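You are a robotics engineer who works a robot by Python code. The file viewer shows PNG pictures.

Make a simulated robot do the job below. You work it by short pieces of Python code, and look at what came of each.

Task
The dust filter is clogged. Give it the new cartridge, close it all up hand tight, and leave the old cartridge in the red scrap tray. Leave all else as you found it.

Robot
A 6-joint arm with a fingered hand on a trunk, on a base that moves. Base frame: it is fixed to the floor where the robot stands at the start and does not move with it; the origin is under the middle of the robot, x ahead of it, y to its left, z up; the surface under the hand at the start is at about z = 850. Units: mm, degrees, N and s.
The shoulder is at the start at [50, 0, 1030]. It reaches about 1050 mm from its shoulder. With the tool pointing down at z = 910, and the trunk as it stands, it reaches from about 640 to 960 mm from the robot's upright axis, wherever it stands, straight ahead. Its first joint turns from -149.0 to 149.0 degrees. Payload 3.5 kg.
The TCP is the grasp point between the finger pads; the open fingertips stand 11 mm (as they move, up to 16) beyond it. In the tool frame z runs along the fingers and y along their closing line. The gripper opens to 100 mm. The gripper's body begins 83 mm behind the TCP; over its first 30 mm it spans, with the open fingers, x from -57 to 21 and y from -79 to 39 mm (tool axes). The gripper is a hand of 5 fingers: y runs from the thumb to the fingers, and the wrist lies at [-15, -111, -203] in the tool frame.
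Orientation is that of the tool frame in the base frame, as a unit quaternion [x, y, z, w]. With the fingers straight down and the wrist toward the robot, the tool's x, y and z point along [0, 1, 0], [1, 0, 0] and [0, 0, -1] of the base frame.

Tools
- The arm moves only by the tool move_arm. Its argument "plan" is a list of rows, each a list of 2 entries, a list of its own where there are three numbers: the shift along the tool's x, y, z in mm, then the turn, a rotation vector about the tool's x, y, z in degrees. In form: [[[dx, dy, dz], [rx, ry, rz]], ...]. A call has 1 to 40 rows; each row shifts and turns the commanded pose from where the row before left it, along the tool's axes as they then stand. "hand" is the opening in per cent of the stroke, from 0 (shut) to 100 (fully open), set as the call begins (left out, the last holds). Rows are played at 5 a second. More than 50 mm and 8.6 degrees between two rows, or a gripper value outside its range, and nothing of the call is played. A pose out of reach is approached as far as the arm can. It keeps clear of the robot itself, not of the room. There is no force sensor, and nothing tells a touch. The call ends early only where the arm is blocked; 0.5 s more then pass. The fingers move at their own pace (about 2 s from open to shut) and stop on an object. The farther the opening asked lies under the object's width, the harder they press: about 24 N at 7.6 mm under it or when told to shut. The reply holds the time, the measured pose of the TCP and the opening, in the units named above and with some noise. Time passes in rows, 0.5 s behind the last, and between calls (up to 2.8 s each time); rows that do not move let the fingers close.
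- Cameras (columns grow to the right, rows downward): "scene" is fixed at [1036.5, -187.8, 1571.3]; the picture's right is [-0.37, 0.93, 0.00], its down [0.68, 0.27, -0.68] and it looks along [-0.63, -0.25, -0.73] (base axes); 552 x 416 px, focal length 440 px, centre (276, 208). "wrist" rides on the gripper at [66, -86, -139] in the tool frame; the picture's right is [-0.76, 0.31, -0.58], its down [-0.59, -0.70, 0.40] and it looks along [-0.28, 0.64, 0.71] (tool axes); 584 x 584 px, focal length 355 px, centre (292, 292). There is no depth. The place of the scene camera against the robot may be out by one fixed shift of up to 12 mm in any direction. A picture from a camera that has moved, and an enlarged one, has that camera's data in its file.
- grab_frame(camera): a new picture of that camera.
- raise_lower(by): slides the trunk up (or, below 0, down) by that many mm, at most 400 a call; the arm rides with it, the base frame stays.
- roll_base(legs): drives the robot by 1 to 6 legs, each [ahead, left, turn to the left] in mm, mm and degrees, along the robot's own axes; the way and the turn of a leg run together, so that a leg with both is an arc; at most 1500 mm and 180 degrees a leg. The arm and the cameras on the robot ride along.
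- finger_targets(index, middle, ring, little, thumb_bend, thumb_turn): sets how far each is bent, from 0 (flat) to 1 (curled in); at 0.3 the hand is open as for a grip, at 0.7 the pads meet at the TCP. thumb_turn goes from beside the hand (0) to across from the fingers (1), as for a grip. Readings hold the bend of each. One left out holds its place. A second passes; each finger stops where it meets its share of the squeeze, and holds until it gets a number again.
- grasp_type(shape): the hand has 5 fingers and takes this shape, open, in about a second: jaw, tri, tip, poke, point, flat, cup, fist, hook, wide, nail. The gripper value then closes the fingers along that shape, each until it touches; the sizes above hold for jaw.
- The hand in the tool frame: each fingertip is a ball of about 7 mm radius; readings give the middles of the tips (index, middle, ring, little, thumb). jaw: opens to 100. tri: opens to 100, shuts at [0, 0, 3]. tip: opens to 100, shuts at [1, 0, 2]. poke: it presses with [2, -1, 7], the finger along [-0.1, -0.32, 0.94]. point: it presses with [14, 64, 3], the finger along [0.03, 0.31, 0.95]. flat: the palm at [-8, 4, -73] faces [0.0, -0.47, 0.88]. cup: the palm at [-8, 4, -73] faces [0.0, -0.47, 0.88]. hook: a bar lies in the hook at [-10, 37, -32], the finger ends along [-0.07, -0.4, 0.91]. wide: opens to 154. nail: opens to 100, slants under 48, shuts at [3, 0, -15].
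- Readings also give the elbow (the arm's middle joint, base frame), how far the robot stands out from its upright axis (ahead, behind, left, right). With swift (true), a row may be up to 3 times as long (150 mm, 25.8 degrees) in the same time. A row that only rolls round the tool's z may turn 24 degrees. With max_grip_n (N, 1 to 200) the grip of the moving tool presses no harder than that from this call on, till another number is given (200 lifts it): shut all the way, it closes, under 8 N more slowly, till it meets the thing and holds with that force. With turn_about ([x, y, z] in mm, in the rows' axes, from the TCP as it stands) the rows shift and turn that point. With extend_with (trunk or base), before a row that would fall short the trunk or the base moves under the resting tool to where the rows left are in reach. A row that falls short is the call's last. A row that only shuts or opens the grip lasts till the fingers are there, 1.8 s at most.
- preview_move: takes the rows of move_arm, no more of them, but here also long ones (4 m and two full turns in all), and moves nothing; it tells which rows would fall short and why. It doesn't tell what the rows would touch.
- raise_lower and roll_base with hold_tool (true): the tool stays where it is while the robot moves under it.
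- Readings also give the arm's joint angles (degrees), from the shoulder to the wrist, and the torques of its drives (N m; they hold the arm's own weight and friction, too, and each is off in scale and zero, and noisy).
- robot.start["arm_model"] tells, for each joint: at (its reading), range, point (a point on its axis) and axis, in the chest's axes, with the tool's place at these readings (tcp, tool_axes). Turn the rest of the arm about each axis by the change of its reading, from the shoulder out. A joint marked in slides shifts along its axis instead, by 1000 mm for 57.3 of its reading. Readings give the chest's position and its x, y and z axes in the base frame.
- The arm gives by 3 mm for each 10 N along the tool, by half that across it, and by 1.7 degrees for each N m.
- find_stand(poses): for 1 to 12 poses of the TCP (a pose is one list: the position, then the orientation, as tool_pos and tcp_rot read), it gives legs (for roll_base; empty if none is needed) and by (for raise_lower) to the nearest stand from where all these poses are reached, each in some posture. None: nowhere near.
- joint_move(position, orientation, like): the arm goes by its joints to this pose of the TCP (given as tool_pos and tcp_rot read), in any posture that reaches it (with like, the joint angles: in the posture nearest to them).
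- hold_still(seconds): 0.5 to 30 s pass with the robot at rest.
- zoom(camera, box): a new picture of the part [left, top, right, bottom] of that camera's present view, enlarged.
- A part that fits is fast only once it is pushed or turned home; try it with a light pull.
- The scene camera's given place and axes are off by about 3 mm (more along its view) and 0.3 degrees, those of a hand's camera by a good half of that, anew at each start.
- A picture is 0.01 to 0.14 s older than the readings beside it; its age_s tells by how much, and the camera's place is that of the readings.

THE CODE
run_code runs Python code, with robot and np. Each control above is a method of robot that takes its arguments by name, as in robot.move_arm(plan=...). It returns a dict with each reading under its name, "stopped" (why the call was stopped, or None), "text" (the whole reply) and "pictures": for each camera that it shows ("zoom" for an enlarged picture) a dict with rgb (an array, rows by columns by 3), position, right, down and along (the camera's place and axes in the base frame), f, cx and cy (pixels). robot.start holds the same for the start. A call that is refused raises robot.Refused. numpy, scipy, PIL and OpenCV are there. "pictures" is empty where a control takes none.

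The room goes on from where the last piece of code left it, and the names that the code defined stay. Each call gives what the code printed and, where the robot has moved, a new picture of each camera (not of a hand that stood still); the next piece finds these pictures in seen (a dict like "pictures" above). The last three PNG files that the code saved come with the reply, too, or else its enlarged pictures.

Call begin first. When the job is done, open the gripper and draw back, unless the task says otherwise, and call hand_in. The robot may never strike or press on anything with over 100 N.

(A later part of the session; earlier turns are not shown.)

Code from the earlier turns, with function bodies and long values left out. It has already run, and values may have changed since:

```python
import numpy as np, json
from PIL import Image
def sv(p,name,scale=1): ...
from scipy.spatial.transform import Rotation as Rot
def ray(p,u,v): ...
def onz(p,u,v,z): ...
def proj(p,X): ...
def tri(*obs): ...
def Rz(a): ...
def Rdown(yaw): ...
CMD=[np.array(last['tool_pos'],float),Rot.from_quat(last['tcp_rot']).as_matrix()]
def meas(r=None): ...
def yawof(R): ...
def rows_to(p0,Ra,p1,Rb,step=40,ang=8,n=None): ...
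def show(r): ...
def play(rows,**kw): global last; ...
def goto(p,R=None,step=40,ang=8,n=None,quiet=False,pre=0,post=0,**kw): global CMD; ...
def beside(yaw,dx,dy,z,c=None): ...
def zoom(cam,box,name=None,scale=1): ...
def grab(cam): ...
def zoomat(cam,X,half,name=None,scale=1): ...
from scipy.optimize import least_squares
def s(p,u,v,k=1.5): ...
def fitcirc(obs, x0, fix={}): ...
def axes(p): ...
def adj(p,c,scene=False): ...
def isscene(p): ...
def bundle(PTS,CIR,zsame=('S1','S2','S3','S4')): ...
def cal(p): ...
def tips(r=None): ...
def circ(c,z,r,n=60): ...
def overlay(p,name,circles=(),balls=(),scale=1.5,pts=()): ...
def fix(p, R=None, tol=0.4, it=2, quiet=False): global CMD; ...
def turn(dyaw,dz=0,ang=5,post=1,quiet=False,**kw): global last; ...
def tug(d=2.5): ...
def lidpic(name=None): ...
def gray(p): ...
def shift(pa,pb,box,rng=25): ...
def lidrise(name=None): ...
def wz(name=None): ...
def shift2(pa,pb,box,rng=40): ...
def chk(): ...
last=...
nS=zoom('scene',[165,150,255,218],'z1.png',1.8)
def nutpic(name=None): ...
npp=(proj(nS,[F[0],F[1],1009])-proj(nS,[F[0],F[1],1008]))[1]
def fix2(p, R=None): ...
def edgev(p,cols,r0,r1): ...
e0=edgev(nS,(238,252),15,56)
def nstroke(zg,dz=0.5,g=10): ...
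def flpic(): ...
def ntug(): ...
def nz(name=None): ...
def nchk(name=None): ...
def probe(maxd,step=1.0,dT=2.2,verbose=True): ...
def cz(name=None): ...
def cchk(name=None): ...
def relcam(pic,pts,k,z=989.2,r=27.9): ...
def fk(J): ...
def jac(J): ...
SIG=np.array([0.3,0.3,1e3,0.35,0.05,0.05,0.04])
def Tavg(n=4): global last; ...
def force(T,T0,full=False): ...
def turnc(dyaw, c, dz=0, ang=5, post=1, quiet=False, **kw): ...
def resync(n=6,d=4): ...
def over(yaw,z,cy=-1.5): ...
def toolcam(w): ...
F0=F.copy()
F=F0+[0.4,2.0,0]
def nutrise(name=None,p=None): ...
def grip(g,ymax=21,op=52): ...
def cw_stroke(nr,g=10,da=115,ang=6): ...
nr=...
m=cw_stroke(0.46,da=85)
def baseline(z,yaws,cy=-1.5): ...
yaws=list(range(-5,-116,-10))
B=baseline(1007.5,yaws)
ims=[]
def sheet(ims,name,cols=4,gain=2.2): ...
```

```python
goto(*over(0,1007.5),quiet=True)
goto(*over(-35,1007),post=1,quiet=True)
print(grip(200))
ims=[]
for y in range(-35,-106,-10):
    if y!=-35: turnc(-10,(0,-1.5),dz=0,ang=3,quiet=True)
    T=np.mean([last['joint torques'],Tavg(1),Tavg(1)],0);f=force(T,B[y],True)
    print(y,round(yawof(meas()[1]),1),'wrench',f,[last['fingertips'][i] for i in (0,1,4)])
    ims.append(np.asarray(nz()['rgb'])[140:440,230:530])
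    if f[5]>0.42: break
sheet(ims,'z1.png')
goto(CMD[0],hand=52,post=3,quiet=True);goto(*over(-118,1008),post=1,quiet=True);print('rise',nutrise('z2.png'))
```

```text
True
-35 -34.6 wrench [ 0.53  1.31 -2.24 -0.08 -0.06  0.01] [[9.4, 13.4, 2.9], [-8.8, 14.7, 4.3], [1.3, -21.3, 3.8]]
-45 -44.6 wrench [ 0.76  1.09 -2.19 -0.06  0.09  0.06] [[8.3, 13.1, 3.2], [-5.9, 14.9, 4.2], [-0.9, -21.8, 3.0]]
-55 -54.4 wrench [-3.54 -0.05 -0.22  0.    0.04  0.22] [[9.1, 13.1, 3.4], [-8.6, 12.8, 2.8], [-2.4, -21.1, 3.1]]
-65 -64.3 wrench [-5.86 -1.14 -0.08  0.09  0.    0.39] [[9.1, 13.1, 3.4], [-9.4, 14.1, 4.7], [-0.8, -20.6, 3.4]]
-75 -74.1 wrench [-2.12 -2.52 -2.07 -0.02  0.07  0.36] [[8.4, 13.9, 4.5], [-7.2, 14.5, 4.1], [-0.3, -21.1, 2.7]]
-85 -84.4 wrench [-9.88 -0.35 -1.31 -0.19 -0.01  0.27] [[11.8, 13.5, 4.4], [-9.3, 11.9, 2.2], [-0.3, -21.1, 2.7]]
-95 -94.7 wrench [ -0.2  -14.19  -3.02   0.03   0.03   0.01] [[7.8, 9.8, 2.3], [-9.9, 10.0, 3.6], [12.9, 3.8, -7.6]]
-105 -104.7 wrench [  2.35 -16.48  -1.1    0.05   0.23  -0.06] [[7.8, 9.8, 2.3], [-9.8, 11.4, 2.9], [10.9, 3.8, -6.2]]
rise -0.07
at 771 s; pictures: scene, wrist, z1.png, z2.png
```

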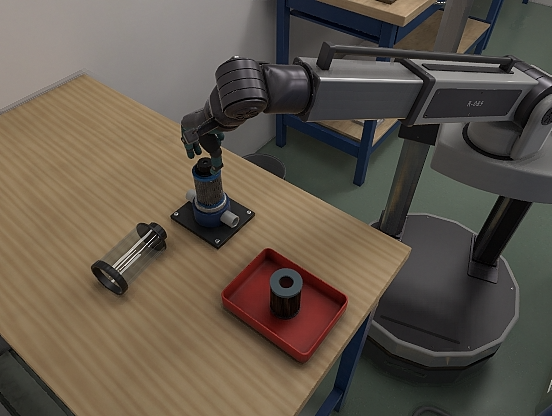

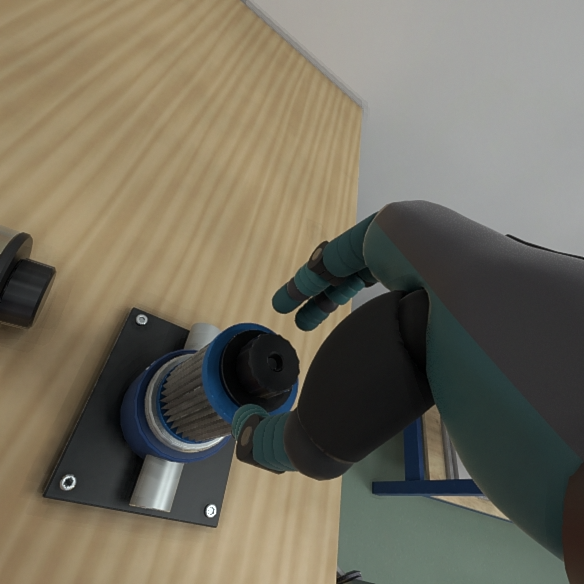

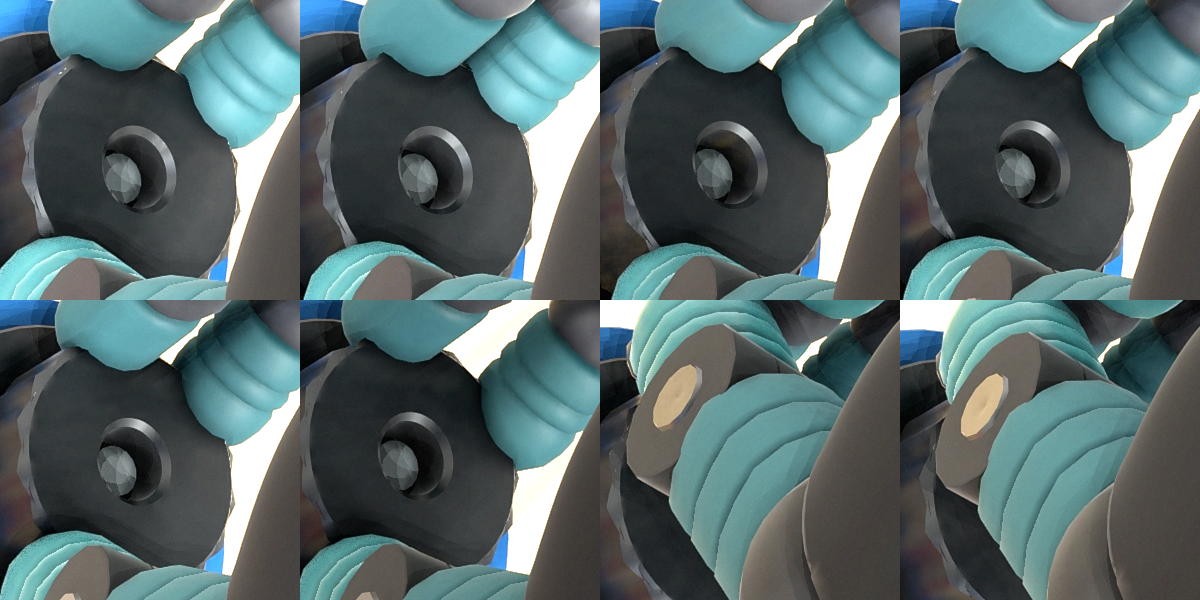

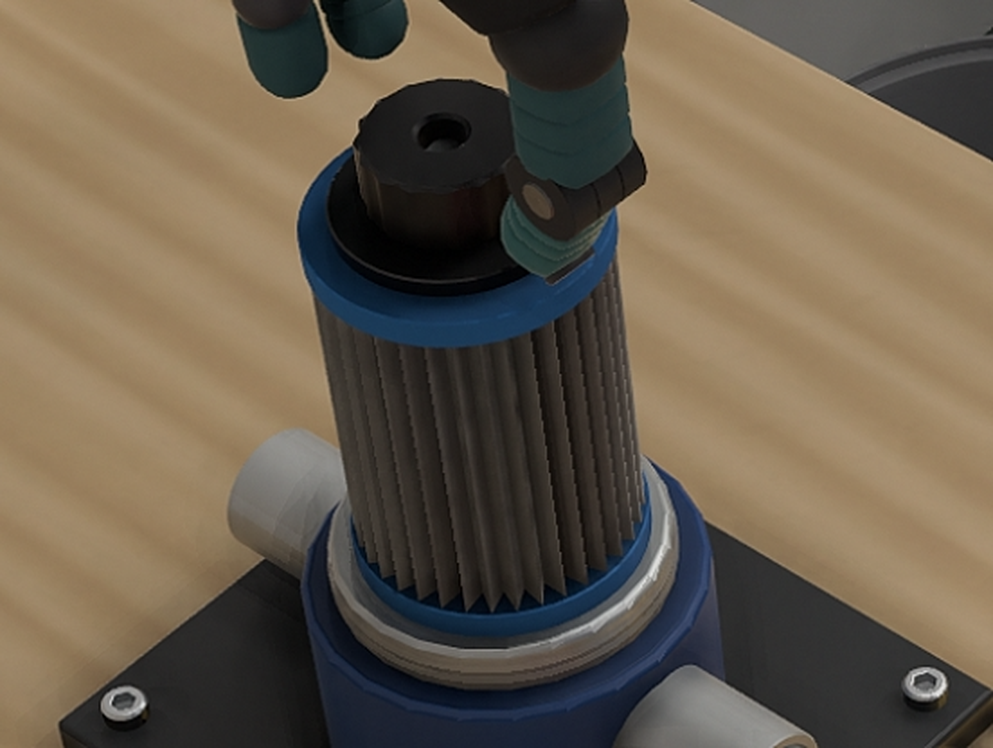

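```python
goto(CMD[0]+[0,0,80],step=15,post=1)
# reference: torque it took to loosen nut and bowl
for nm,J,T,y in [('nut',[43.0,105.7,0,10.7,-33.9,-89.4,62.6],[0.49,17.33,-0.21,9.02,-0.85,0.69,0.02],-105),('nut',[43.8,106.1,0,10.1,-31.0,-85.3,55.4],[-1.51,18.26,-0.57,9.03,0.02,0.98,0.07],-105),('bowl',[42.9,108.2,0,11.1,-33.4,-90.9,60.0],[-2.18,18.89,-0.34,11.69,-0.04,1.24,-0.06],-105),('bowl',[44.0,108.6,0,10.3,-29.6,-85.4,50.7],[0.59,19.27,-0.16,7.79,-0.82,0.61,-0.25],-95)]:
    M=jac(J);print(nm,-np.linalg.lstsq(M/SIG[:,None],(np.array(T)-B[y])/SIG,rcond=None)[0])
def ik(p,R,J0=None,chest=None):
    chest=np.array(last['chest position']) if chest is None else chest
    J0=np.array(last['joint angles'] if J0 is None else J0,float);idx=[0,1,3,4,5,6]
    def res(x):
        J=np.zeros(7);J[idx]=x;_,_,t,Rt=fk(J)
        return np.r_[t+chest-p,Rot.from_matrix(Rt.T@R).as_rotvec()*300]
    o=least_squares(res,J0[idx]);J=np.zeros(7);J[idx]=o.x;return J.round(1),round(float(np.linalg.norm(o.fun)),1)
K=np.array([596.6,-614,887]);C=np.array([737.7,-638,888.5]);u=(K-C)/np.linalg.norm(K-C)
G=C+72*u
print(G,ik(np.array([G[0],G[1],872]),Rdown(-99.7)),ik(np.array([G[0],G[1],980]),Rdown(-99.7)))
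def Rside(h):
    z=np.array([np.cos(np.radians(h)),np.sin(np.radians(h)),0]);x=np.array([0,0,-1.]);return np.stack([x,np.cross(z,x),z],1)
for h in range(-180,-30,15):
    R=Rside(h)
    print(h,ik(np.array([497,-548,1100.])+R[:,2]*15,R,[45,95,0,8,-90,-50,80]),ik(np.array([497,-548,978.])+R[:,2]*15,R,[45,95,0,8,-90,-50,80]))
```

```text
t=772.1 pos=[ 499.6 -545.2 1092.5] yaw=-117.7 tilt=0.4 open=53.0 stop=None J=[41.9, 111.8, 0.0, 13.1, -36.7, -99.1, 65.6] T=[0.23, 17.47, -0.46, 9.61, -0.74, 0.45, 0.02]
nut [-0.98  1.5  -0.05 -0.02 -0.18  0.06]
nut [-2.53 -0.52 -1.05 -0.12  0.24 -0.18]
bowl [-4.67  0.48 -2.56 -0.28 -0.12 -0.14]
bowl [ 0.85  0.04 -3.24 -0.18 -0.04 -0.26]
[ 666.72 -625.93  887.75] (array([ 39.7,  93.2,   0. ,  18.7, -32.6, -75.2,  63.5]), 0.0) (array([ 39.7, 100.8,   0. ,  19.5, -31.7, -81.6,  59.4]), 0.0)
-180 (array([  34.6,   96.4,    0. ,   16.9,  -92. , -108.3,   -6.6]), 0.0) (array([  34.6,   87.3,    0. ,   16.7,  -89. , -108.4,    2.9]), 0.0)
-165 (array([ 33.2,  96.8,   0. ,  13.8, -90.5, -94.8,  -6.8]), 0.0) (array([ 33.2,  87.1,   0. ,  13.6, -89.7, -94.8,   3. ]), 0.0)
-150 (array([ 32.9,  97.4,   0. ,  10.6, -88.7, -80.2,  -7.5]), 0.0) (array([ 32.9,  86.8,   0. ,  10.3, -90.5, -80.1,   3.2]), 0.0)
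-135 (array([ 33.9,  98.1,   0. ,   7.4, -86.1, -64.4,  -8.9]), 0.0) (array([ 33.9,  86.6,   0. ,   7.1, -91.6, -64.1,   3.9]), 0.0)
-120 (array([ 36.6,  98.8,   0. ,   4.6, -81.7, -47. , -12. ]), 0.0) (array([ 36.6,  86.2,   0. ,   4.3, -93.6, -46.5,   5.2]), 0.0)
-105 (array([ 41.1,  99.4,   0. ,   2.4, -72.1, -28.4, -20.1]), 0.0) (array([ 41.1,  85.9,   0. ,   2.1, -97.9, -27.2,   9. ]), 0.0)
-90 (array([ 47.1,  99.8,   0. ,   1.1, -31.3, -11.5, -59.1]), 0.0) (array([  47.1,   85.8,    0. ,    0.8, -125.5,   -7.3,   35.8]), 0.0)
-75 (array([  53.7,   99.9,    0. ,    1. , -121.2,   18.5,   32.7]), 0.0) (array([ 53.7,  85.7,   0. ,   0.7, -75. ,  16.3, -15.5]), 0.0)
-60 (array([  59.9,   99.5,    0. ,    2.1, -102.3,   37.9,   15.6]), 0.0) (array([ 59.8,  85.9,   0. ,   1.8, -84.4,  37. ,  -6.9]), 0.0)
-45 (array([ 64.6,  98.9,   0. ,   4.2, -95.7,  57. ,  10.6]), 0.0) (array([ 64.5,  86.2,   0. ,   3.9, -87.4,  56.6,  -4.6]), 0.0)
at 772 s; pictures: scene, wrist
```

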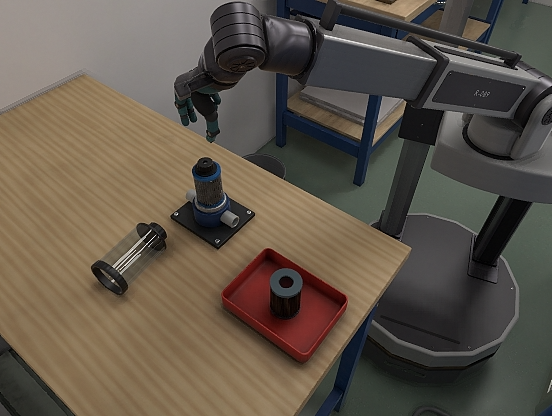

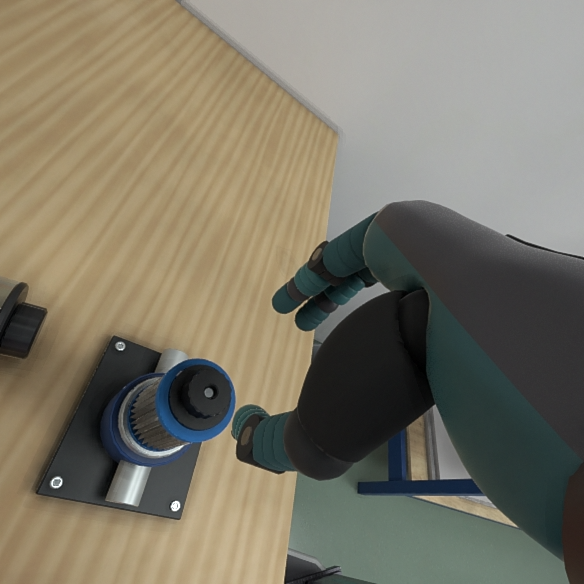

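```python
r=robot.raise_lower(by=70);last=r;CMD[0]=CMD[0]+[0,0,70];show(r);print(r['chest position'])
resync(6)
r=robot.grasp_type(shape='jaw');last=r;print(r['fingertips'])
def prev(way,n=4):
    rows=[];p,R=CMD
    for q,Q in way: rows+=rows_to(p,R,np.array(q,float),Q,n=n);p,R=np.array(q,float),Q
    print(robot.preview_move(plan=rows)['text'].split('\n')[0])
Rg=Rdown(-99.7)
for h in (-130,-140,-150):
    Rs=Rside(h);Fs=np.array([497,-548,0.])+Rs[:,2]*15
    prev([([G[0]-30,G[1]+30,1010],Rg),([G[0],G[1],950],Rg),([G[0],G[1],870],Rg),([G[0],G[1],930],Rg),([650,-570,1040],Rg),([620,-570,1100],Rs),([Fs[0],Fs[1],1110],Rs),([Fs[0],Fs[1],975],Rs)])
```

```text
t=773.5 pos=[ 499.4 -546.4 1162. ] yaw=-117.7 tilt=0.4 open=53.0 stop=None J=[41.9, 111.9, 0.0, 13.1, -36.7, -99.2, 65.6] T=[0.45, 18.3, 0.02, 10.1, -0.81, 0.31, 0.04]
[-0.4, 0.1, 1097.8]
resync [2.37 0.99 2.63] [0.43 0.85 0.71] [-0.39 -0.14 -0.34]
[[5.9, 55.5, 0.2], [-11.0, 55.5, 4.2], [-27.2, 51.2, 1.6], [-43.0, 44.5, -16.1], [-0.6, -58.5, 2.6]]
every row is in reach
every row is in reach
every row is in reach
at 778 s; pictures: scene, wrist
```

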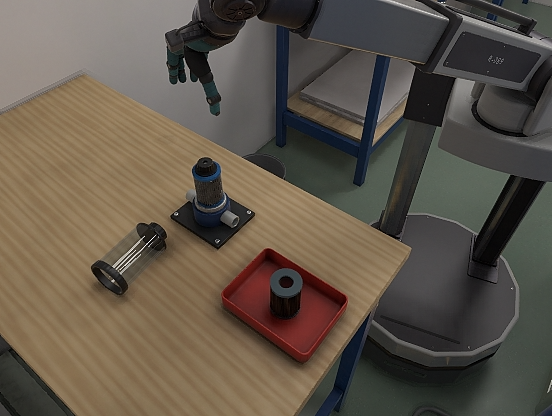

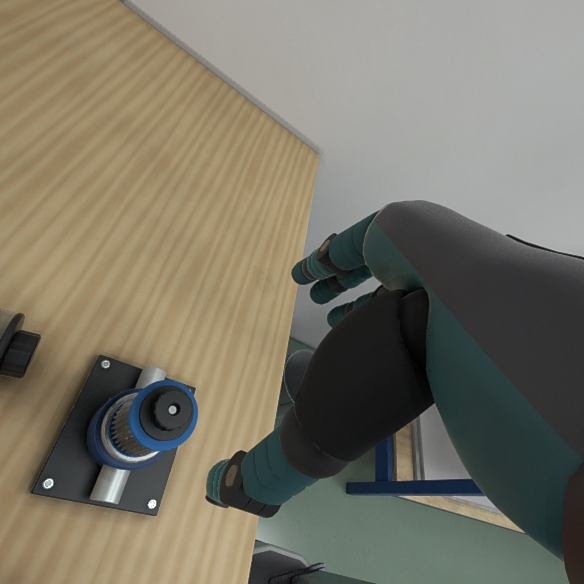

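```python
goto([G[0]-35,G[1]+30,1090],Rg,step=25,hand=100)
goto([G[0]-25,G[1]+10,985],Rg,step=20,post=2)
def circ3(c,n,r,m=60):
    n=n/np.linalg.norm(n);a=np.cross(n,[0.1,0.2,1.]);a/=np.linalg.norm(a);b_=np.cross(n,a);t=np.linspace(0,2*np.pi,m+1)[:,None]
    return c+r*(np.cos(t)*a+np.sin(t)*b_)
w=zoom('wrist',[60,220,360,520]);overlay(w,'z1.png',[circ3(C,u,39),circ3(C+14*u,u,39),circ3(C+121*u,u,37),circ3(K,u,19.3)],(),1.6)
a=zoom('scene',[70,200,200,310]);overlay(a,'z2.png',[circ3(C,u,39),circ3(C+14*u,u,39),circ3(C+121*u,u,37),circ3(K,u,19.3)],(),1.8)
```

```text
t=780.2 pos=[ 632.3 -598.2 1091.1] yaw=-99.6 tilt=0.5 open=100.2 stop=None J=[39.6, 104.4, 0.0, 17.5, -31.3, -84.5, 57.7] T=[0.24, 21.04, -0.22, 6.4, -0.74, 0.41, 0.01]
t=781.9 pos=[ 641.4 -615.1  986.9] yaw=-99.6 tilt=0.5 open=100.2 stop=None J=[40.2, 96.7, 0.0, 17.4, -31.8, -77.6, 61.3] T=[0.42, 21.21, -0.19, 2.72, -0.73, 0.57, 0.03]
at 782 s; pictures: scene, wrist, z1.png, z2.png
```

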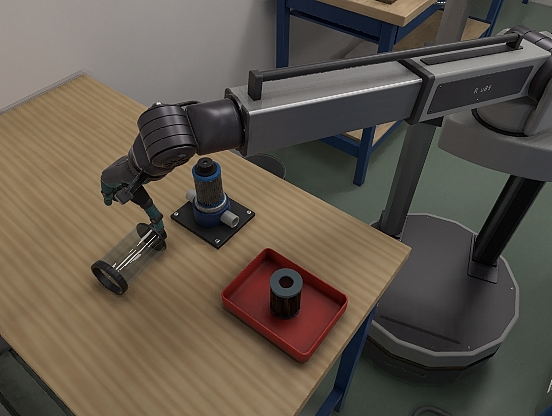

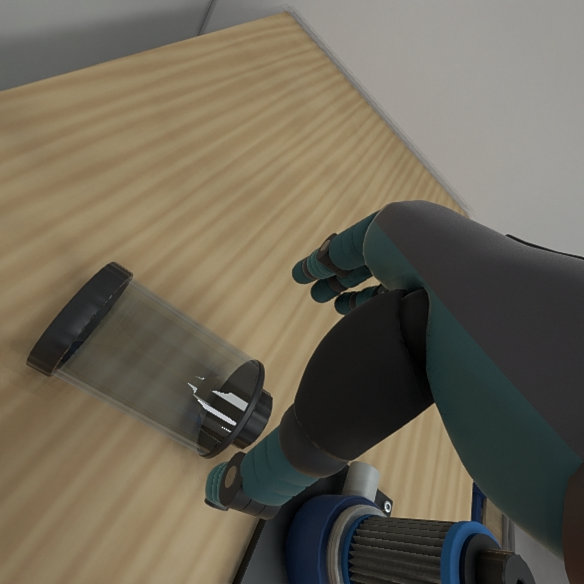

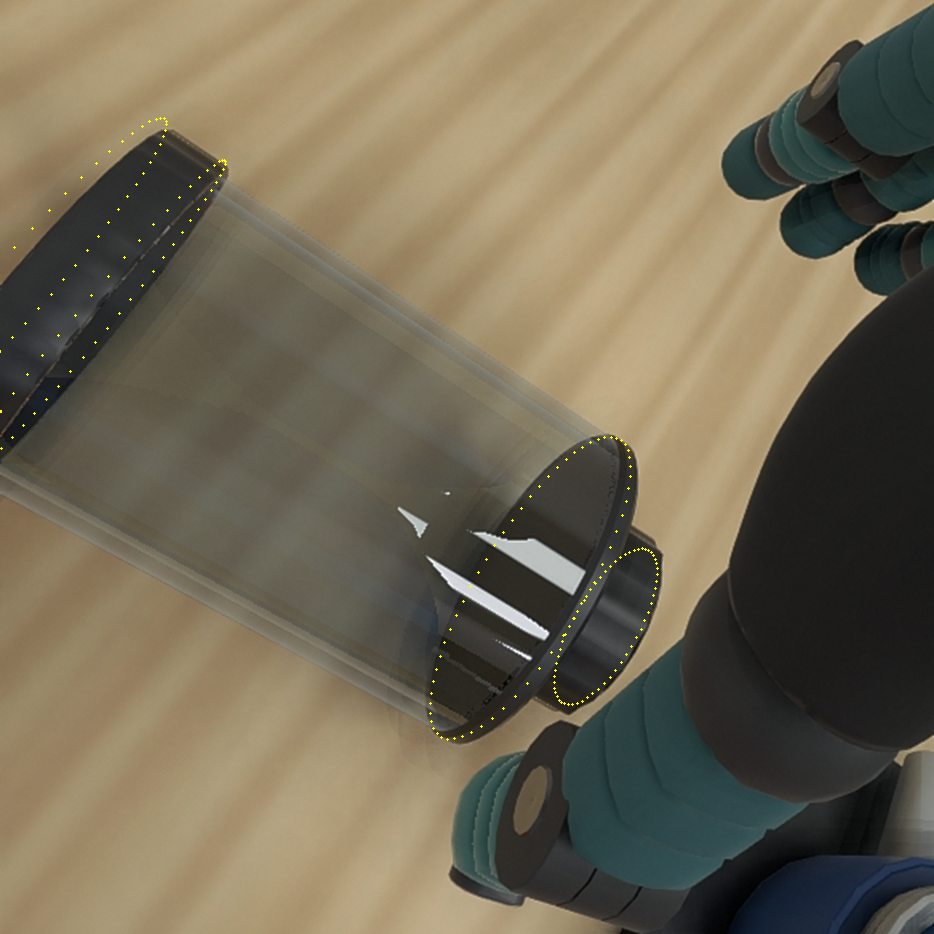

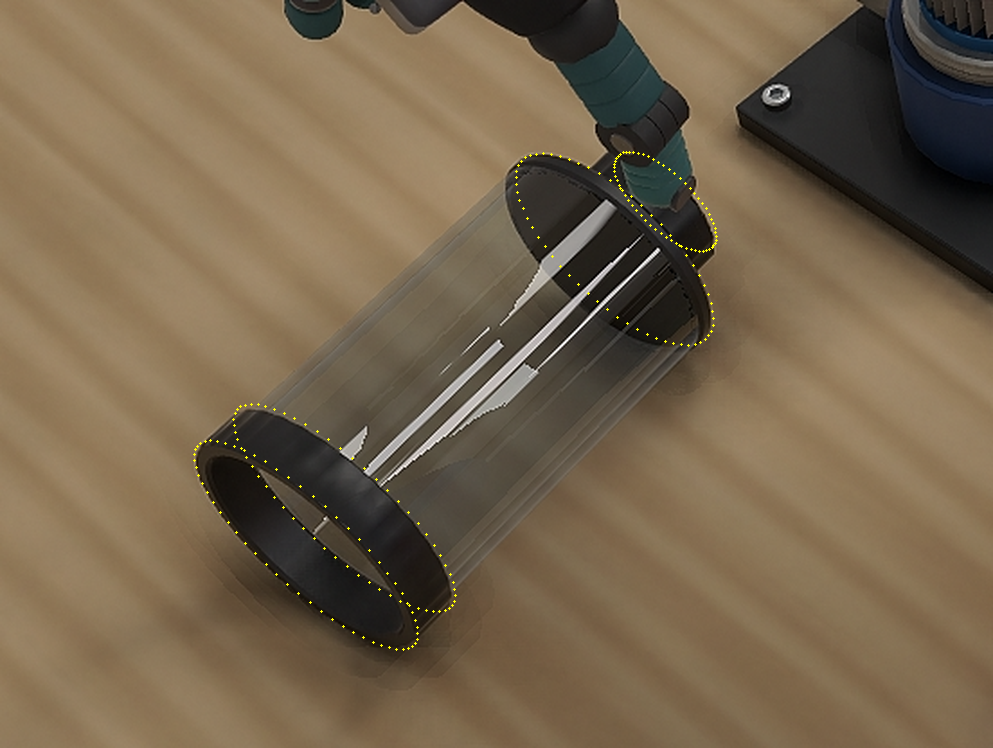

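```python
C=C+1.5*u;C[2]=887.5
G=C+70*u
goto([G[0],G[1],950],Rg,step=10,post=2)
Tprev=Tavg(2)
for z in (930,915,900,890,880,874):
    r=goto([G[0],G[1],z],step=5,post=1,quiet=True);T=np.mean([r['joint torques'],Tavg(1)],0)
    print(z,last['tool_pos'],last['joint angles'][3],T,r['stopped'])
    if r['stopped'] or T[1]<Tprev[1]-2.0: print('contact?');break
w=zoom('wrist',[60,180,400,520],'z1.png',1.5)
a=zoom('scene',[70,190,210,310],'z2.png',1.8)
```

```text
t=783.4 pos=[ 668.4 -626.2  951.8] yaw=-99.6 tilt=0.5 open=100.2 stop=None J=[39.6, 94.0, 0.0, 18.8, -32.3, -75.7, 63.2] T=[0.66, 22.05, -0.25, 1.58, -0.73, 0.5, 0.04]
930 [668.1, -625.4, 930.5] 18.7 [ 0.38 22.44  0.09  0.99 -0.73  0.46  0.05] None
915 [668.5, -625.7, 916.0] 18.7 [ 0.53 22.3  -0.47  0.79 -0.77  0.42  0.03] None
900 [668.8, -625.0, 901.5] 18.7 [ 0.54 21.96 -0.21 -0.07 -0.78  0.45  0.01] None
890 [668.0, -624.8, 891.3] 18.7 [ 0.1  22.28 -0.39 -0.54 -0.72  0.39  0.01] None
880 [668.6, -625.7, 881.4] 18.7 [ 0.35 22.12 -0.17 -1.   -0.71  0.39  0.03] None
874 [669.4, -625.8, 874.7] 18.7 [ 0.23 21.89 -0.41 -1.18 -0.76  0.38  0.03] None
at 793 s; pictures: scene, wrist, z1.png, z2.png
```

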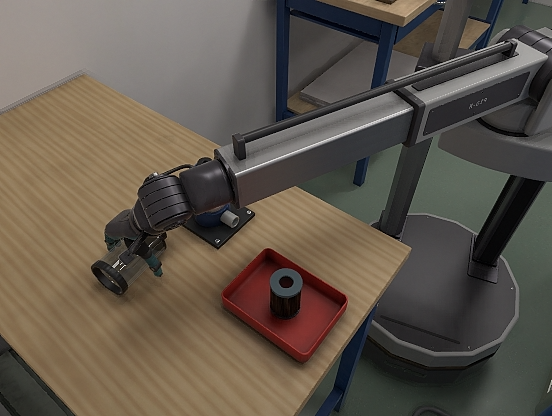

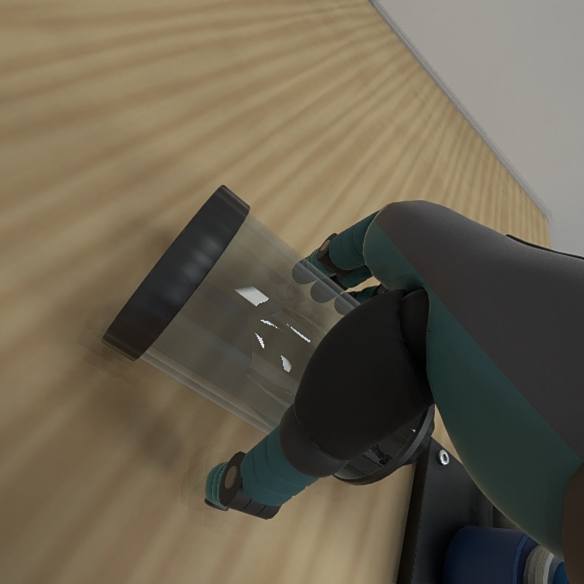

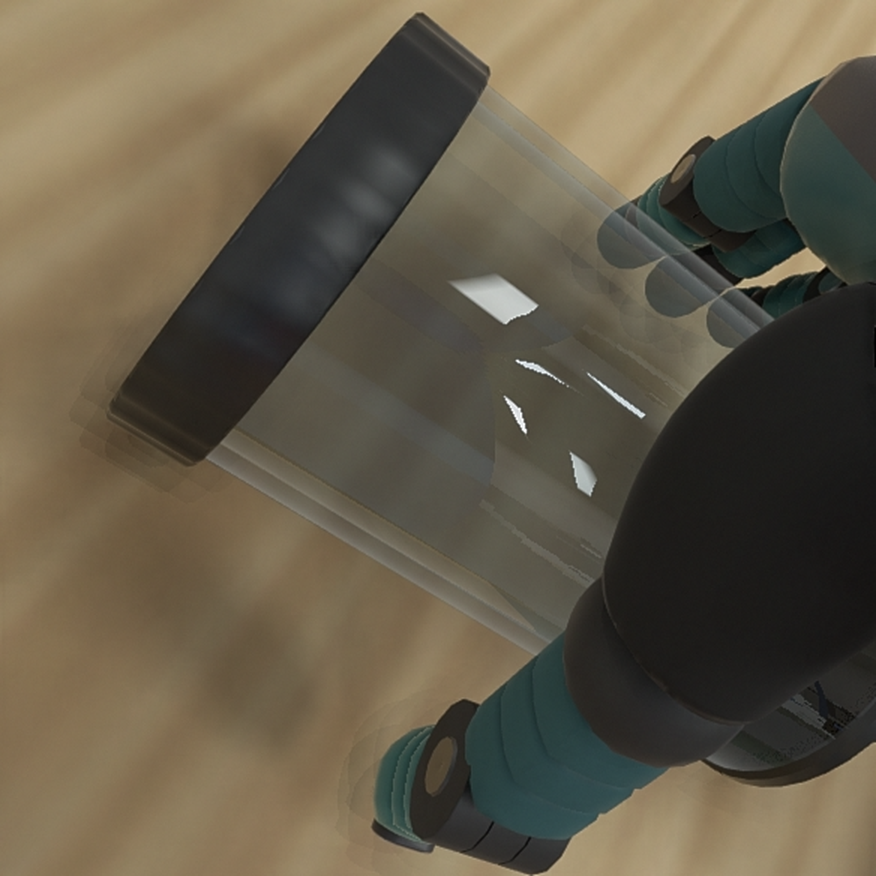

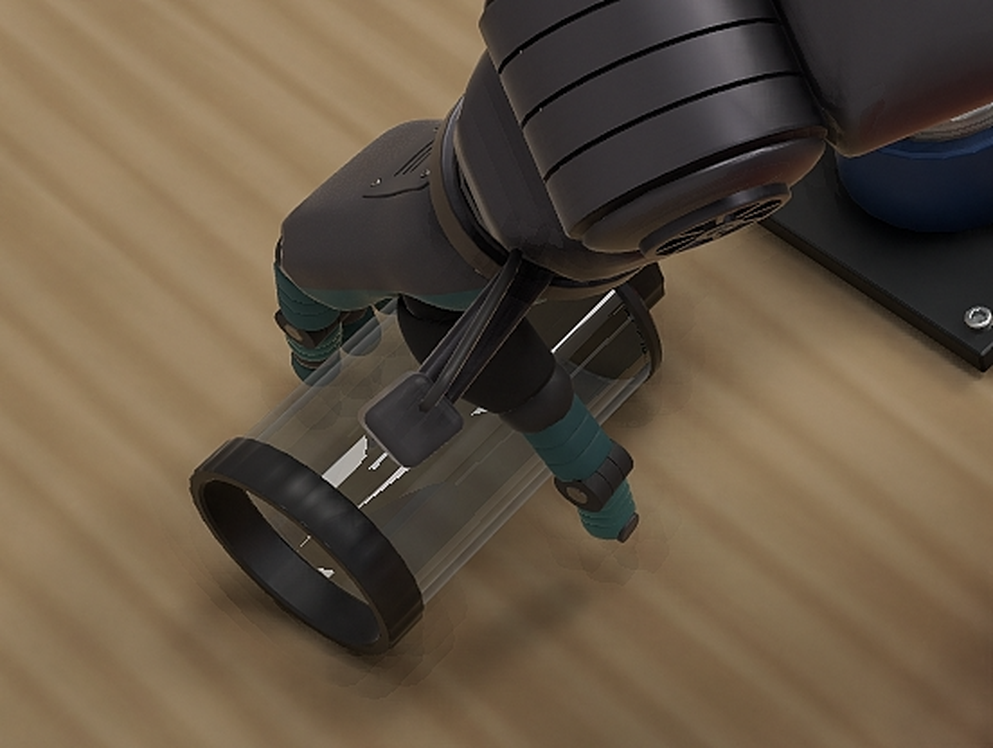

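```python
def bz(name=None): return zoom('wrist',[60,160,400,500],name,1.3)
b0=bz()
r=goto(CMD[0],hand=0,max_grip_n=20,post=6);print(r['fingertips'],r['bend'])
b1=bz('z1.png');print(shift2(b0,b1,(60,30,350,350),40))
r=goto(CMD[0]+[0,0,12],step=2,post=2);print(r['fingertips'],r['bend'])
b2=bz('z2.png');print(shift2(b1,b2,(60,30,350,350),40))
a=zoom('scene',[70,190,210,310],'z3.png',1.8)
```

```text
t=796.0 pos=[ 669.5 -625.7  874.5] yaw=-99.5 tilt=0.5 open=59.5 stop=None J=[39.6, 88.6, 0.0, 18.7, -33.1, -71.0, 66.3] T=[0.25, 22.74, -0.25, -0.6, -0.85, 0.32, 0.02]
[[6.3, 41.3, 4.7], [-11.3, 35.7, 4.1], [-28.1, 36.9, -0.2], [-42.8, 45.0, -14.9], [0.8, -38.9, 3.0]] [0.43, 0.47, 0.47, 0.41, 0.46, 0.99]
(-2, 1, 0.955)
t=797.7 pos=[ 668.2 -625.2  887.9] yaw=-99.5 tilt=0.5 open=59.9 stop=None J=[39.6, 89.4, 0.0, 18.6, -33.0, -71.8, 65.9] T=[0.24, 23.12, -0.2, -0.56, -0.82, 0.48, -0.06]
[[6.3, 41.3, 4.7], [-11.3, 35.7, 4.1], [-26.3, 36.7, 0.4], [-43.0, 41.8, -15.0], [0.4, -40.4, 3.0]] [0.43, 0.47, 0.46, 0.44, 0.46, 1.0]
(2, 4, 0.931)
at 798 s; pictures: scene, wrist, z1.png, z2.png, z3.png
```

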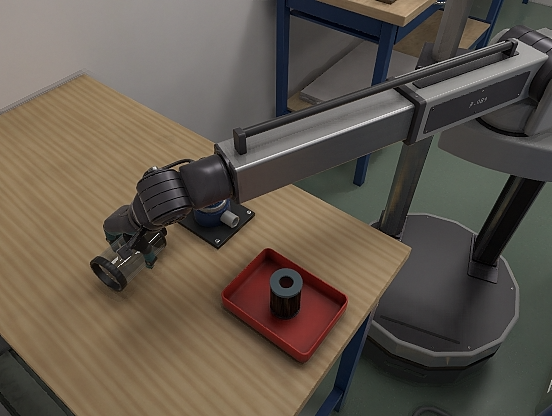

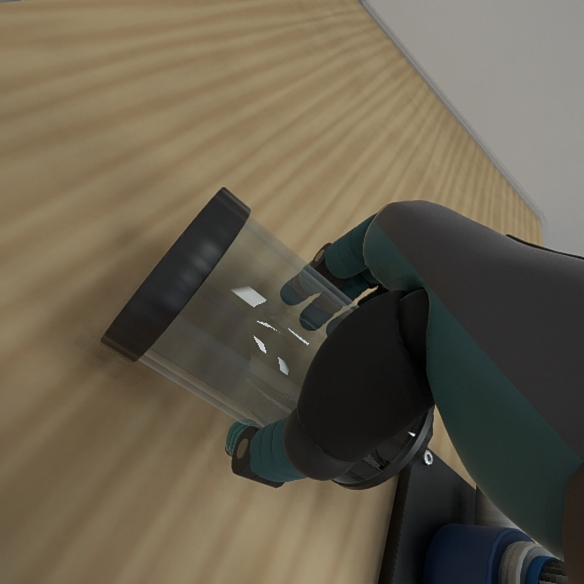

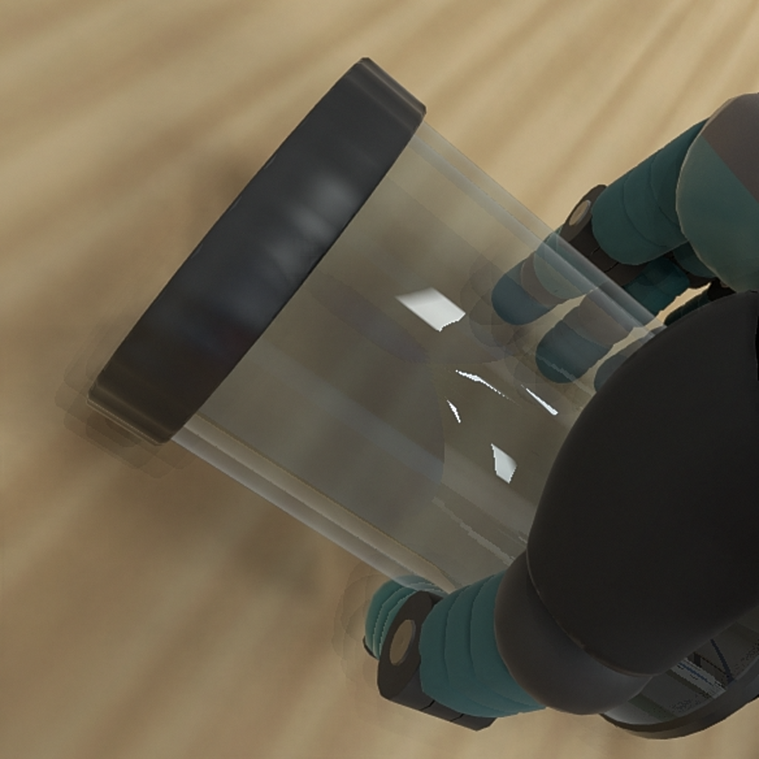

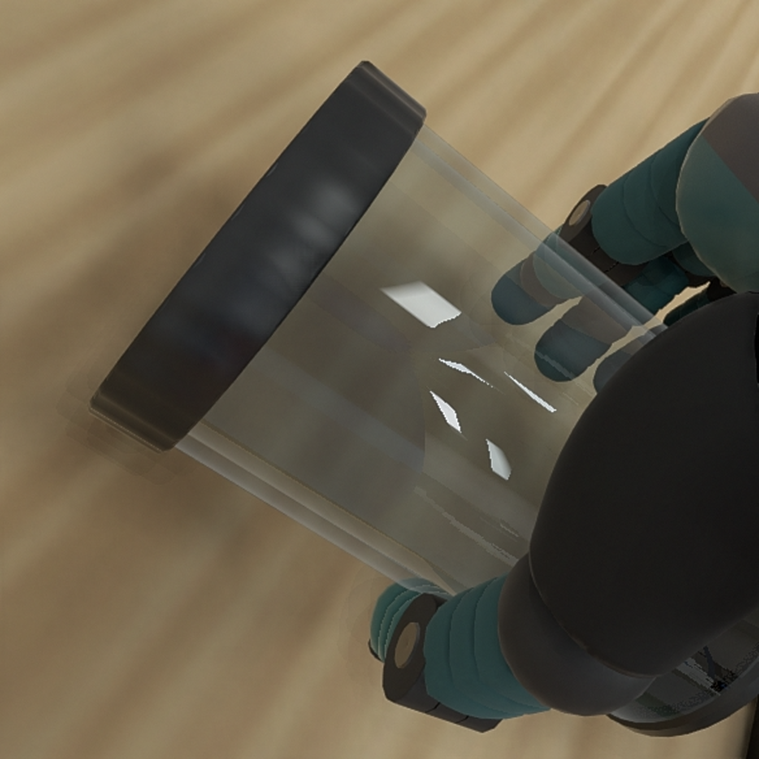

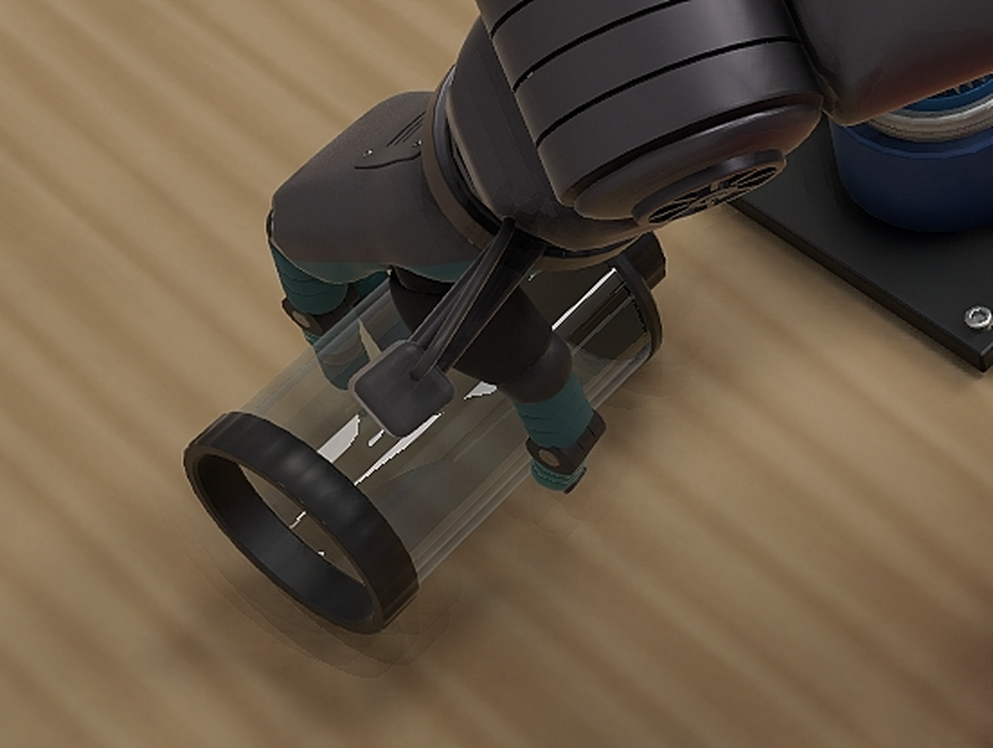

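```python
r=robot.finger_targets(index=0.7);last=r;print(r['fingertips'],r['bend'],r['opening'])
last=robot.hold_still(seconds=1);print(last['fingertips'],last['bend'])
b3=bz('z1.png');print(shift2(b2,b3,(60,30,350,350),40))
p0=CMD[0].copy()
for d in ([-15,25,8],[0,0,0],[-15,25,8],[0,0,2],[-15,25,8]):
    r=goto(p0+d,step=10,post=1,quiet=True)
    b4=bz('z2.png');print(shift2(b3,b4,(60,30,350,350),40),r['fingertips'])
a=zoom('scene',[70,190,210,310],'z3.png',1.8)
```

```text
[[5.9, 44.7, 2.5], [-10.7, 35.3, 4.3], [-26.6, 37.6, 1.4], [-43.0, 41.8, -15.0], [0.3, -38.6, 2.5]] [0.4, 0.47, 0.46, 0.44, 0.46, 0.99] 69.4
[[5.8, 44.4, 3.6], [-10.7, 35.3, 4.3], [-26.6, 37.6, 1.4], [-43.0, 41.8, -15.0], [1.5, -40.3, 2.5]] [0.4, 0.47, 0.46, 0.44, 0.45, 0.99]
(0, -6, 0.95)
(0, 0, 0.984) [[5.8, 44.4, 3.6], [-10.7, 35.3, 4.3], [-26.6, 37.6, 1.4], [-43.0, 41.8, -15.0], [1.5, -40.3, 2.5]]
(0, 0, 0.999) [[5.8, 44.4, 3.6], [-10.7, 35.3, 4.3], [-26.6, 37.6, 1.4], [-43.0, 41.8, -15.0], [1.5, -40.3, 2.5]]
(0, 0, 0.983) [[5.8, 44.4, 3.6], [-10.7, 35.3, 4.3], [-26.6, 37.6, 1.4], [-43.0, 41.8, -15.0], [1.5, -40.3, 2.5]]
(0, 0, 0.999) [[5.8, 44.4, 3.6], [-10.7, 35.3, 4.3], [-26.6, 37.6, 1.4], [-43.0, 41.8, -15.0], [1.5, -40.3, 2.5]]
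(0, 0, 0.983) [[5.8, 44.4, 3.6], [-10.7, 35.3, 4.3], [-26.6, 37.6, 1.4], [-43.0, 41.8, -15.0], [1.5, -40.3, 2.5]]
at 805 s; pictures: scene, wrist, z1.png, z2.png, z3.png
```

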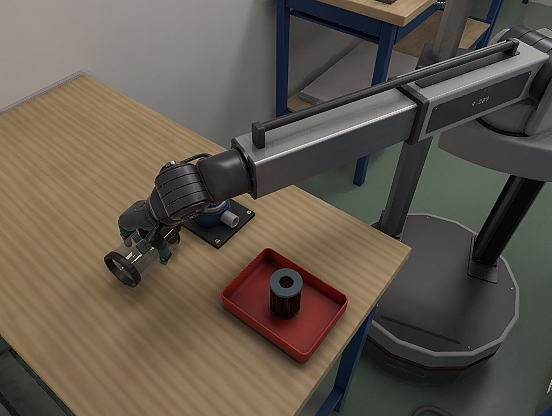

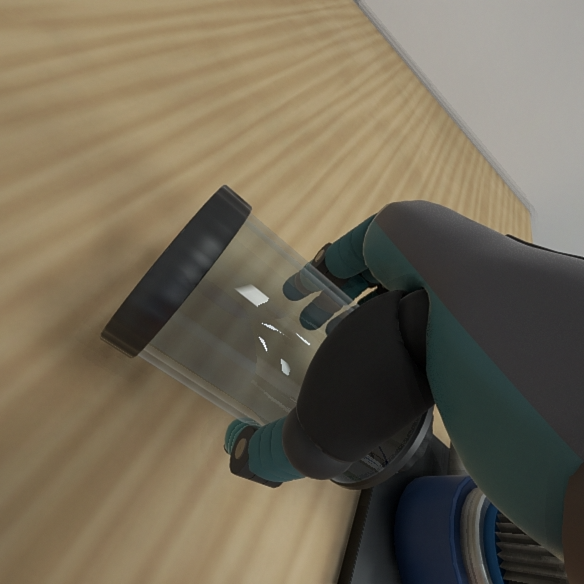

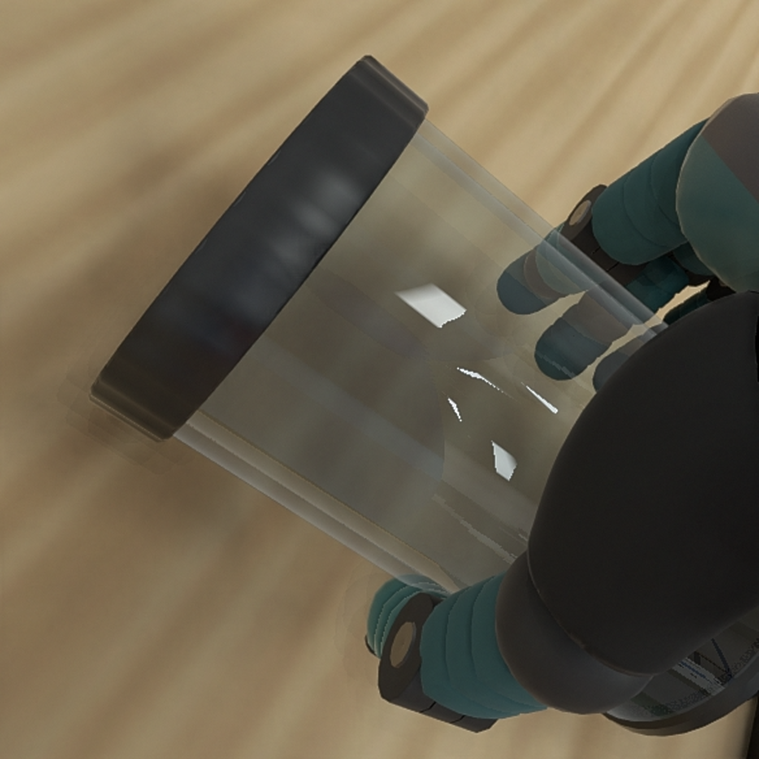

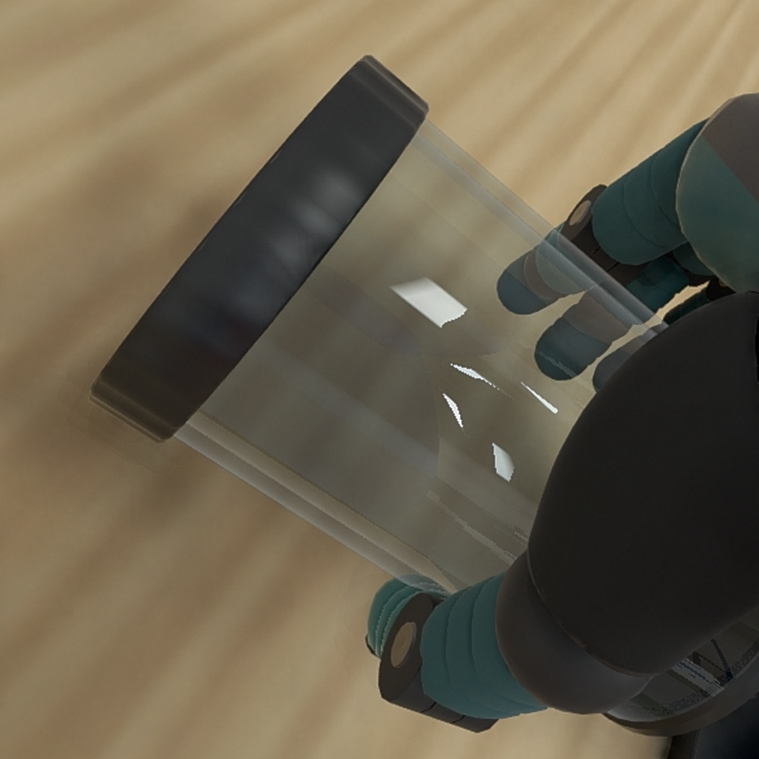

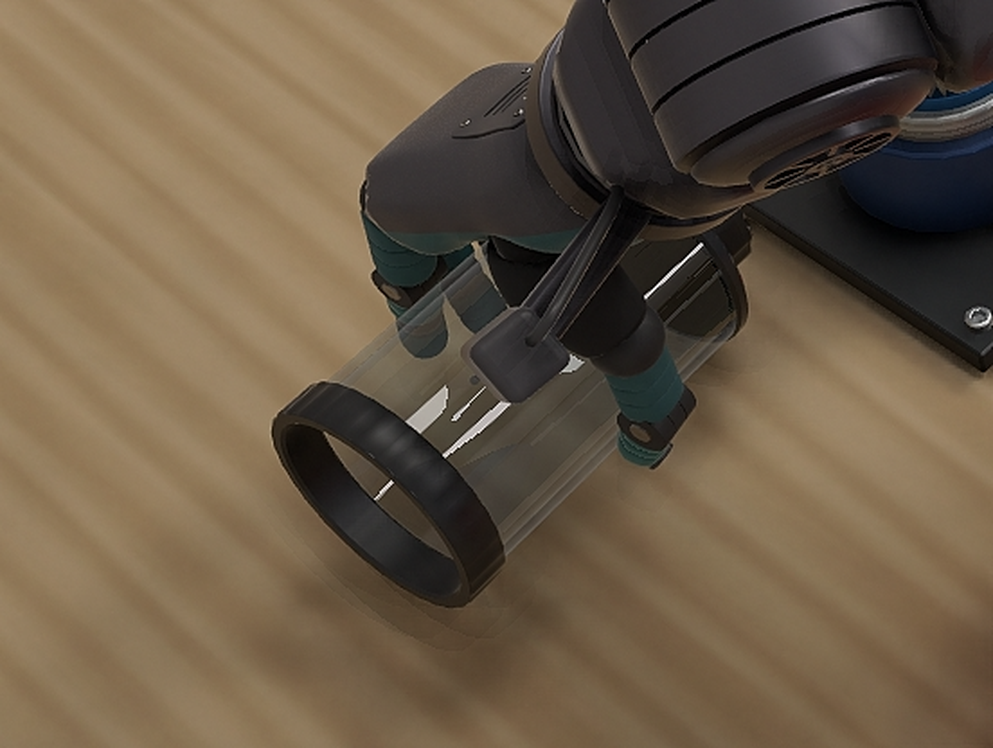

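```python
from scipy.spatial.transform import Slerp
def cyl_d(P,c,r,top):
    P=np.atleast_2d(P);dr=np.maximum(np.hypot(P[:,0]-c[0],P[:,1]-c[1])-r,0);dz=np.maximum(P[:,2]-top,0);return np.hypot(dr,dz)
def seg(a,b,n=25): return np.linspace(a,b,n)
def clear(p,R):
    W=p+R@[-15,-111,-203.];sh=np.array([50,0,1098.])
    t=np.linspace(0,2*np.pi,16)
    ring=lambda x,r: p+np.stack([np.full(16,x),r*np.cos(t),-14+r*np.sin(t)],1)@R.T
    parts={'wrist':(W,68),'arm':(seg(sh,W),55),'cam':(p+R@[66,-86,-139.],28),'hand':(seg(p+R@[-15,-20,-90.],W),50),'bowl':(np.vstack([ring(70,39),ring(-52,38),ring(-72,22),ring(10,38)]),0),'fing':(p+np.array([[10,50,0],[-40,50,-15],[0,-45,0],[0,-50,-40]])@R.T,14)}
    out={}
    for on,(c,r,top) in {'filt':((497,-548),40,1009),'old':((643,-326),28,933),'tray':((646,-326),118,880),'table':((0,0),1e4,849)}.items():
        ds={k:float((cyl_d(P,c,r,top)-rr).min()) for k,(P,rr) in parts.items()};k=min(ds,key=ds.get);out[on]=(k,round(ds[k]))
    return out
Rs=Rside(-120)
sl=Slerp([0,1],Rot.from_matrix([Rg,Rs]))
print(Rot.from_matrix(Rg.T@Rs).magnitude()*57.3)
path=[(0,[653,-601,894]),(0.2,[650,-605,915]),(0.4,[645,-610,935]),(0.6,[640,-610,975]),(0.8,[630,-610,1030]),(1.0,[620,-610,1085]),(1.0,[560,-585,1105]),(1.0,[490,-560,1105]),(1.0,[490,-560,975])]
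J=last['joint angles']
for s_,p in path:
    R=sl(s_).as_matrix();p=np.array(p,float);J,e=ik(p,R,J);print(s_,p,J,e,'tilt from upright',round(np.degrees(np.arccos(-R[2,0]))),clear(p,R))
prev([(p,sl(s_).as_matrix()) for s_,p in path[1:]])
```

```text
109.0664605627157
0 [ 653. -601.  894.] [ 38.9  90.    0.   17.1 -33.3 -72.8  66. ] 0.0 tilt from upright 90 {'filt': ('bowl', 51), 'old': ('arm', 133), 'tray': ('fing', 100), 'table': ('bowl', 20)}
0.2 [ 650. -605.  915.] [ 36.   89.7   0.   17.5 -46.8 -74.2  54.1] 0.0 tilt from upright 74 {'filt': ('bowl', 52), 'old': ('arm', 116), 'tray': ('fing', 106), 'table': ('bowl', 22)}
0.4 [ 645. -610.  935.] [ 33.9  88.5   0.   17.3 -59.9 -72.4  42. ] 0.0 tilt from upright 56 {'filt': ('bowl', 59), 'old': ('arm', 95), 'tray': ('cam', 94), 'table': ('bowl', 26)}
0.6 [ 640. -610.  975.] [ 32.3  88.2   0.   16.2 -71.9 -68.3  28.8] 0.0 tilt from upright 38 {'filt': ('bowl', 63), 'old': ('wrist', 88), 'tray': ('cam', 75), 'table': ('bowl', 55)}
0.8 [ 630. -610. 1030.] [ 32.2  88.9   0.   14.3 -82.  -60.7  14.5] 0.0 tilt from upright 19 {'filt': ('fing', 53), 'old': ('cam', 82), 'tray': ('cam', 85), 'table': ('bowl', 106)}
1.0 [ 620. -610. 1085.] [ 33.4  90.2   0.   11.9 -89.8 -49.6  -0.2] 0.0 tilt from upright 0 {'filt': ('bowl', 61), 'old': ('cam', 101), 'tray': ('cam', 111), 'table': ('cam', 142)}
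1.0 [ 560. -585. 1105.] [ 34.6  92.1   0.    8.3 -88.2 -48.5  -2.7] 0.0 tilt from upright 0 {'filt': ('bowl', 26), 'old': ('cam', 119), 'tray': ('cam', 132), 'table': ('cam', 162)}
1.0 [ 490. -560. 1105.] [ 36.6  92.3   0.    4.2 -87.8 -46.5  -3.1] 0.0 tilt from upright 0 {'filt': ('bowl', 26), 'old': ('cam', 152), 'tray': ('cam', 141), 'table': ('cam', 162)}
1.0 [ 490. -560.  975.] [  36.5   79.     0.     4.7 -100.3  -47.5   15.1] 0.0 tilt from upright 0 {'filt': ('hand', -11), 'old': ('wrist', 65), 'tray': ('cam', 37), 'table': ('cam', 32)}
every row is in reach
at 805 s; pictures: scene, wrist
```

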